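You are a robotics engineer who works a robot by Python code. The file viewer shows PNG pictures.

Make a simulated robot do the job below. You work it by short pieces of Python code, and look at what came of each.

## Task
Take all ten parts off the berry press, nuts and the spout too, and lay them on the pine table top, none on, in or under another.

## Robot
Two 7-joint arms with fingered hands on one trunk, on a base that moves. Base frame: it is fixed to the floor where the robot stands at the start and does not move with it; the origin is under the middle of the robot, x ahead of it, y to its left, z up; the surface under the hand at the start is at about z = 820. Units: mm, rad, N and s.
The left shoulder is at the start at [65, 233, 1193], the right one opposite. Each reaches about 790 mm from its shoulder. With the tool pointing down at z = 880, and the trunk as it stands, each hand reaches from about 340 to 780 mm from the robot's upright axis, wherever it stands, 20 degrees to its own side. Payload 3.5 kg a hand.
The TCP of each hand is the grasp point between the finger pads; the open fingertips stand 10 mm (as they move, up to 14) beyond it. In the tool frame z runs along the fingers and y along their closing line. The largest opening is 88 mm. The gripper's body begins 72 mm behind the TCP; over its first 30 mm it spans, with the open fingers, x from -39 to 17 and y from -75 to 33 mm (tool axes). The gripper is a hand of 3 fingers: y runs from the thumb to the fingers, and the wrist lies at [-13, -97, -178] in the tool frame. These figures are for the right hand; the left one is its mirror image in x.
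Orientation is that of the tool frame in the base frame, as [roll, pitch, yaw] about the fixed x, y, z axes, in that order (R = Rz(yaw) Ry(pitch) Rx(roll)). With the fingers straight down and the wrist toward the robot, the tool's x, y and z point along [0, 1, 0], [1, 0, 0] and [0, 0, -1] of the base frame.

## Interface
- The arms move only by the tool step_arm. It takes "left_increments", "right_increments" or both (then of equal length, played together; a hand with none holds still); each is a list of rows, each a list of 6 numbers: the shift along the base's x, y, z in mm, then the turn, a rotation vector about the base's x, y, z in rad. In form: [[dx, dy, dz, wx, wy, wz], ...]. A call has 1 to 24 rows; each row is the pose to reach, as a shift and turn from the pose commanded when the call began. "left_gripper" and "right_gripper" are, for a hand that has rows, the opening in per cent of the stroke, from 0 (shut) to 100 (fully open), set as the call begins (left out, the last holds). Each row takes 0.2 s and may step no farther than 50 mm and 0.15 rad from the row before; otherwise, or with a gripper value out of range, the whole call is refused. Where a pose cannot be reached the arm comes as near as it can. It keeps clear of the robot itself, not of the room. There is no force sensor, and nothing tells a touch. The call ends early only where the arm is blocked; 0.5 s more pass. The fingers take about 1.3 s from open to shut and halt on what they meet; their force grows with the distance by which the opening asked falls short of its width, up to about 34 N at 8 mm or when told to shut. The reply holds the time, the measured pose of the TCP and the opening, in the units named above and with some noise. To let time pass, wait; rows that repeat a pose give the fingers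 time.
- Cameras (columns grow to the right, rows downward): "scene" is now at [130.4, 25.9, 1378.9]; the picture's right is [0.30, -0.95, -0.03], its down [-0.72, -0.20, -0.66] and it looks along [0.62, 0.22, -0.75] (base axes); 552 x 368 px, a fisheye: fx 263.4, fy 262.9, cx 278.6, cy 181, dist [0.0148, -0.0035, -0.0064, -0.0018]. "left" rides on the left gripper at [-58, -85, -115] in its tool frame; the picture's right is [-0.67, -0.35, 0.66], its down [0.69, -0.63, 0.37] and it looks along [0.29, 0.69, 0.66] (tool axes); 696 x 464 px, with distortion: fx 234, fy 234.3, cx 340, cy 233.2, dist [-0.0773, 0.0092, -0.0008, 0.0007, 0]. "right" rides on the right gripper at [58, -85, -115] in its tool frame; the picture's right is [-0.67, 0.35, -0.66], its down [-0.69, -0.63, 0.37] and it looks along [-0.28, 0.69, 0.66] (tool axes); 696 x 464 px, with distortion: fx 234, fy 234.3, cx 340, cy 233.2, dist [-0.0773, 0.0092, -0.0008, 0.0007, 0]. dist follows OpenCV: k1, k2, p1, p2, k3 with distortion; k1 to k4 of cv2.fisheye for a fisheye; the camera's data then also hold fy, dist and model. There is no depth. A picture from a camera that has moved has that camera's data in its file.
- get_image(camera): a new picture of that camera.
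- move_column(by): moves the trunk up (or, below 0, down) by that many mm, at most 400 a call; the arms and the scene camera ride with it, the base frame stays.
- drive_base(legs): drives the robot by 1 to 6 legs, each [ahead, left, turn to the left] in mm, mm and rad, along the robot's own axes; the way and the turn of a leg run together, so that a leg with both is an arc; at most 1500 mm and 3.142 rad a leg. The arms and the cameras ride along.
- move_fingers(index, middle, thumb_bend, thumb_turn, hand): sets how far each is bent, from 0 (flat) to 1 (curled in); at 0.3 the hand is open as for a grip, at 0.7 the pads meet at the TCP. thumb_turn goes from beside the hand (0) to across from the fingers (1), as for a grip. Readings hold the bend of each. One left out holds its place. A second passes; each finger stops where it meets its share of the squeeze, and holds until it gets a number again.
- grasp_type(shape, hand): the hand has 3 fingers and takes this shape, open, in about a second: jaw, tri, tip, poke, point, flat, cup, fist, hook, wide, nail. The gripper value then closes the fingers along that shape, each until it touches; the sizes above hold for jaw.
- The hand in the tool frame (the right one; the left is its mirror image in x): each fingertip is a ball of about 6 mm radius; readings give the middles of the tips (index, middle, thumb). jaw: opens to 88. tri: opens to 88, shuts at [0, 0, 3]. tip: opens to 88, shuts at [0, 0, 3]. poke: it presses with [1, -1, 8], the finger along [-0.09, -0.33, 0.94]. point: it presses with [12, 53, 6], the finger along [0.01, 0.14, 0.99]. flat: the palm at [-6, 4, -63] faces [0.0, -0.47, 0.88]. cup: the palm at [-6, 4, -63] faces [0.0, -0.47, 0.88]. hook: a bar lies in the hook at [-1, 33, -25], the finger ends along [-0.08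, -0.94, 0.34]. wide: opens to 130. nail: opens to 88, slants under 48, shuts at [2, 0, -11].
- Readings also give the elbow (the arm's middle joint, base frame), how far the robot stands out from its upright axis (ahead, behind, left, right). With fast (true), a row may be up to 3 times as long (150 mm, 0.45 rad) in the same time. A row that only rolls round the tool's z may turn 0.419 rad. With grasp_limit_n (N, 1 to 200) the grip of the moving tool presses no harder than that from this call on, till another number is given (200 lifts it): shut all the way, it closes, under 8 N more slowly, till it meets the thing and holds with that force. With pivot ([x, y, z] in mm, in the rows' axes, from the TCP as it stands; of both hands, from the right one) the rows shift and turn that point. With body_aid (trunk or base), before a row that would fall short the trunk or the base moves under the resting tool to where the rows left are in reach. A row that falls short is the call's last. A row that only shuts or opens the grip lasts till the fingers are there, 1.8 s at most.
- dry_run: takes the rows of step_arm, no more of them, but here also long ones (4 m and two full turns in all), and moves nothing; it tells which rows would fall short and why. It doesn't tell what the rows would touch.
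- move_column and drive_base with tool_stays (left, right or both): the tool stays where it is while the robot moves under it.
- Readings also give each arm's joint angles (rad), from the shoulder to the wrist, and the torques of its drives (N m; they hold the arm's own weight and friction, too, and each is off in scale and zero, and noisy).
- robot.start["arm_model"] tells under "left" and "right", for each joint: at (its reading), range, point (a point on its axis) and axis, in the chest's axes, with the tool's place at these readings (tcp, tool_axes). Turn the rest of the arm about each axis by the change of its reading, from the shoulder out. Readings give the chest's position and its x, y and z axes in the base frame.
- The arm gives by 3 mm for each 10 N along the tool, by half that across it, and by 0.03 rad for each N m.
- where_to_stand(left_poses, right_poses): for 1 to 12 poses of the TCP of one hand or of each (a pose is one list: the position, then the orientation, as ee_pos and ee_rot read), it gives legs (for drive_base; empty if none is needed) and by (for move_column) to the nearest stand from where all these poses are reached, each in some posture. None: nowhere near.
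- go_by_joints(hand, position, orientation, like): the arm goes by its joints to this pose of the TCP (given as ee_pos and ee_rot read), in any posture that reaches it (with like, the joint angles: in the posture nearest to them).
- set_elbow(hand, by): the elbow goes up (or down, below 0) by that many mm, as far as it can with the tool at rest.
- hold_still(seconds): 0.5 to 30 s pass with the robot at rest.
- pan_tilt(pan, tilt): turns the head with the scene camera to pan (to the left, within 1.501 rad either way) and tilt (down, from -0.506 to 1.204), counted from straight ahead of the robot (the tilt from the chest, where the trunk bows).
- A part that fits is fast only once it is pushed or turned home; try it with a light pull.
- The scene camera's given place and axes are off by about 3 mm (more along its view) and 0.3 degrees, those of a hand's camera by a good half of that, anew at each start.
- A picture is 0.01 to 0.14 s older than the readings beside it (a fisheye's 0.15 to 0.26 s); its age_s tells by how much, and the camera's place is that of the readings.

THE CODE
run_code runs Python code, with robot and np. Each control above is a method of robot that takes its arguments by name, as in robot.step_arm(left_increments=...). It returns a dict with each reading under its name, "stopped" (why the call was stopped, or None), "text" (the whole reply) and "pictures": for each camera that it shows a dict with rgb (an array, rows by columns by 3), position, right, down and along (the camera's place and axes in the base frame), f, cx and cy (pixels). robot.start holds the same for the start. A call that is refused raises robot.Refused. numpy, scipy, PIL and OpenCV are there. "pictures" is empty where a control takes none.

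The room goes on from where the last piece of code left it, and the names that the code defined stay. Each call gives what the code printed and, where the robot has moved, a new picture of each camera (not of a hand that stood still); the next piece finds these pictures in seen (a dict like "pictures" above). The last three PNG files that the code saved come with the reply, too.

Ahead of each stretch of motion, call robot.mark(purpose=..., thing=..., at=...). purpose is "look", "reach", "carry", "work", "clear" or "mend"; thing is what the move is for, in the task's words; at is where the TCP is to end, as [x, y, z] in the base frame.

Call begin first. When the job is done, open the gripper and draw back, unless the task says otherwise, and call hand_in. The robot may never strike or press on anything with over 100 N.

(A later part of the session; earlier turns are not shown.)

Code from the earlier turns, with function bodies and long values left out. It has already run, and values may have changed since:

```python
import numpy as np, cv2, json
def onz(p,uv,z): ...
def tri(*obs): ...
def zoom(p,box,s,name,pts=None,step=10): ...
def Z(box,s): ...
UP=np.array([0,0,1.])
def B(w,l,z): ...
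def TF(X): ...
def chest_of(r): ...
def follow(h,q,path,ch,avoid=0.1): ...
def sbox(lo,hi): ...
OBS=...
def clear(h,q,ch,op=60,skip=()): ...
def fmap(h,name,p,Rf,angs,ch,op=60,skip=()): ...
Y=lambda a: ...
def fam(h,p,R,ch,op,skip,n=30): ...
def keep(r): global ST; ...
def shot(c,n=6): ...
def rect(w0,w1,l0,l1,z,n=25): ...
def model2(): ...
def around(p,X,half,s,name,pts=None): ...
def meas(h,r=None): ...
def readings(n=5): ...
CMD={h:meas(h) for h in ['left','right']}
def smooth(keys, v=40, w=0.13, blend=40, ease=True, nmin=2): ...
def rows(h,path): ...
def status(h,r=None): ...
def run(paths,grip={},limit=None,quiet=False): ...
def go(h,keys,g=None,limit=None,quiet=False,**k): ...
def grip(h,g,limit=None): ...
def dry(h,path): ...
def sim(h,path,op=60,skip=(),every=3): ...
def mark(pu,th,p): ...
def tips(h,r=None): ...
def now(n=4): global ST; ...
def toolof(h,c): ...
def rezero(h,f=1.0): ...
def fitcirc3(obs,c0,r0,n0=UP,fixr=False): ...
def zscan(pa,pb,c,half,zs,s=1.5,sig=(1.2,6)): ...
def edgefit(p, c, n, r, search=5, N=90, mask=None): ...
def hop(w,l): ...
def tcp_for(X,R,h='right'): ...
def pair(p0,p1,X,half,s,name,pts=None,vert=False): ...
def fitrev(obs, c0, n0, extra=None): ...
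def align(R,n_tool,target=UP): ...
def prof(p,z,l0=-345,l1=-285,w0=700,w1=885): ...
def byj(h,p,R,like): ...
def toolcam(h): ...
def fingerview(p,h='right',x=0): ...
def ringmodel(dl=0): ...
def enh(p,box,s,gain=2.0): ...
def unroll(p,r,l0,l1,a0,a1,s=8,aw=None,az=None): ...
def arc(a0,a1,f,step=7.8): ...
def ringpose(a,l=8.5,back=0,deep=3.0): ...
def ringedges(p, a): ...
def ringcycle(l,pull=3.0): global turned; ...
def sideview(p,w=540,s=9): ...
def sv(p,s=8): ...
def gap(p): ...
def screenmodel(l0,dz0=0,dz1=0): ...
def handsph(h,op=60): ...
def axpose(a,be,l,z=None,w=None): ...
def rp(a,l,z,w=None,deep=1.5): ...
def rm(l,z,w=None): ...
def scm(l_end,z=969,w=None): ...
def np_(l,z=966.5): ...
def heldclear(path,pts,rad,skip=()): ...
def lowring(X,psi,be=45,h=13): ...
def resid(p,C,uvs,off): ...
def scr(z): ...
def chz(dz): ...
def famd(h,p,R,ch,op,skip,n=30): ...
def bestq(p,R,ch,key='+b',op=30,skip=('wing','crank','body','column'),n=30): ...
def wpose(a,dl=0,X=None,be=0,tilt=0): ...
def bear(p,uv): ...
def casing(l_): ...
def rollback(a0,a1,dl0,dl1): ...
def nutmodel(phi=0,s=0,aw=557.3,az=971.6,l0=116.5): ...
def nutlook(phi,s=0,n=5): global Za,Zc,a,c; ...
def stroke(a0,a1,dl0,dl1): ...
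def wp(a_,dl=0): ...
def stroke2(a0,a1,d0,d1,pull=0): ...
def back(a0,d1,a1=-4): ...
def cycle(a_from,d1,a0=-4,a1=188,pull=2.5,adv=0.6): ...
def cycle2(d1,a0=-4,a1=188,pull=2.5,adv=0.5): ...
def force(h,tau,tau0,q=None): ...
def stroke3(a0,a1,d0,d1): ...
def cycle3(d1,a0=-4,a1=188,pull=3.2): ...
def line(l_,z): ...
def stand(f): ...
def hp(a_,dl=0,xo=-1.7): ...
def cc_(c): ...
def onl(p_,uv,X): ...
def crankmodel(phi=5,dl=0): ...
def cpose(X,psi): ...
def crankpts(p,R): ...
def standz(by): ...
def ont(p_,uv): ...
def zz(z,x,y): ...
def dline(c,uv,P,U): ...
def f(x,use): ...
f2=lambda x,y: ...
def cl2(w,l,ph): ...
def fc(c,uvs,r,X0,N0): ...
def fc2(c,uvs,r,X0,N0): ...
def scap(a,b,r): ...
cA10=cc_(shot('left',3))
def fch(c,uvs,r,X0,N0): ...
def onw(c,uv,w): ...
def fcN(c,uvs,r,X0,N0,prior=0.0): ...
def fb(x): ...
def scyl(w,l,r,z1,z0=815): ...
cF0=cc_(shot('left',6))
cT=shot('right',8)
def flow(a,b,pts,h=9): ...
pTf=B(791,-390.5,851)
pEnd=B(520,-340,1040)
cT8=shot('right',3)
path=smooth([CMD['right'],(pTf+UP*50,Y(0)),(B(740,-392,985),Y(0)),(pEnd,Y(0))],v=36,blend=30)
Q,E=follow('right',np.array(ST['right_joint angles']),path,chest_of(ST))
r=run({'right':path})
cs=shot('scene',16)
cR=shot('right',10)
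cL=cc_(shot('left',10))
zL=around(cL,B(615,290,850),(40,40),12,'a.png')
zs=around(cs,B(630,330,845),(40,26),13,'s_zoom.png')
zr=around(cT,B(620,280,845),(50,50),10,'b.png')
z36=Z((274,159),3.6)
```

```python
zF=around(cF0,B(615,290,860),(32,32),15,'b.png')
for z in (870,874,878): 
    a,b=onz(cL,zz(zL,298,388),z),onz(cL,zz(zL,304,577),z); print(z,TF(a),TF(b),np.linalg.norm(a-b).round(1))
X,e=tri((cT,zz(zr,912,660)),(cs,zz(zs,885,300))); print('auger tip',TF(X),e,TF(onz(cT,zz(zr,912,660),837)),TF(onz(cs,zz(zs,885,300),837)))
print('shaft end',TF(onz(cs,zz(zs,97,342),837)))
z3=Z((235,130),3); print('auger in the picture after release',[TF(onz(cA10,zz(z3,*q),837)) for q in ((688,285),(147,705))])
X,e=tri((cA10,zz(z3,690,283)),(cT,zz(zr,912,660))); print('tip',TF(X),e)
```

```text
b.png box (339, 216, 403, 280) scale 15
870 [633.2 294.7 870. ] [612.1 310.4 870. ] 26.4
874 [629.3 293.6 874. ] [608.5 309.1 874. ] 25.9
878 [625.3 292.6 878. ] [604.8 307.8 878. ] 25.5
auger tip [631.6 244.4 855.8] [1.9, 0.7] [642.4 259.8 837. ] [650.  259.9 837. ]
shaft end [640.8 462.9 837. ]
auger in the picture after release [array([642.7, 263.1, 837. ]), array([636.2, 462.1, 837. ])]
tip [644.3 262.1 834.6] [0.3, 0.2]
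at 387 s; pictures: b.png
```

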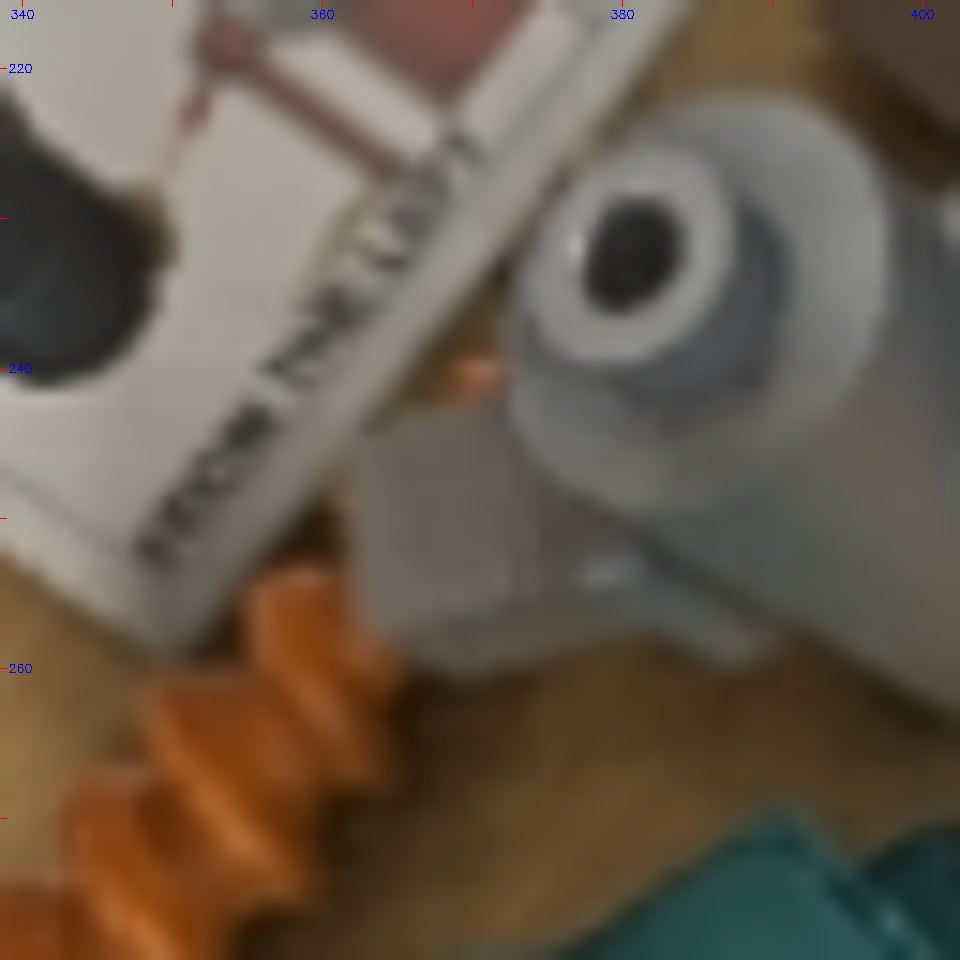

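Request:
hand_in()

```text
Handed in.
```

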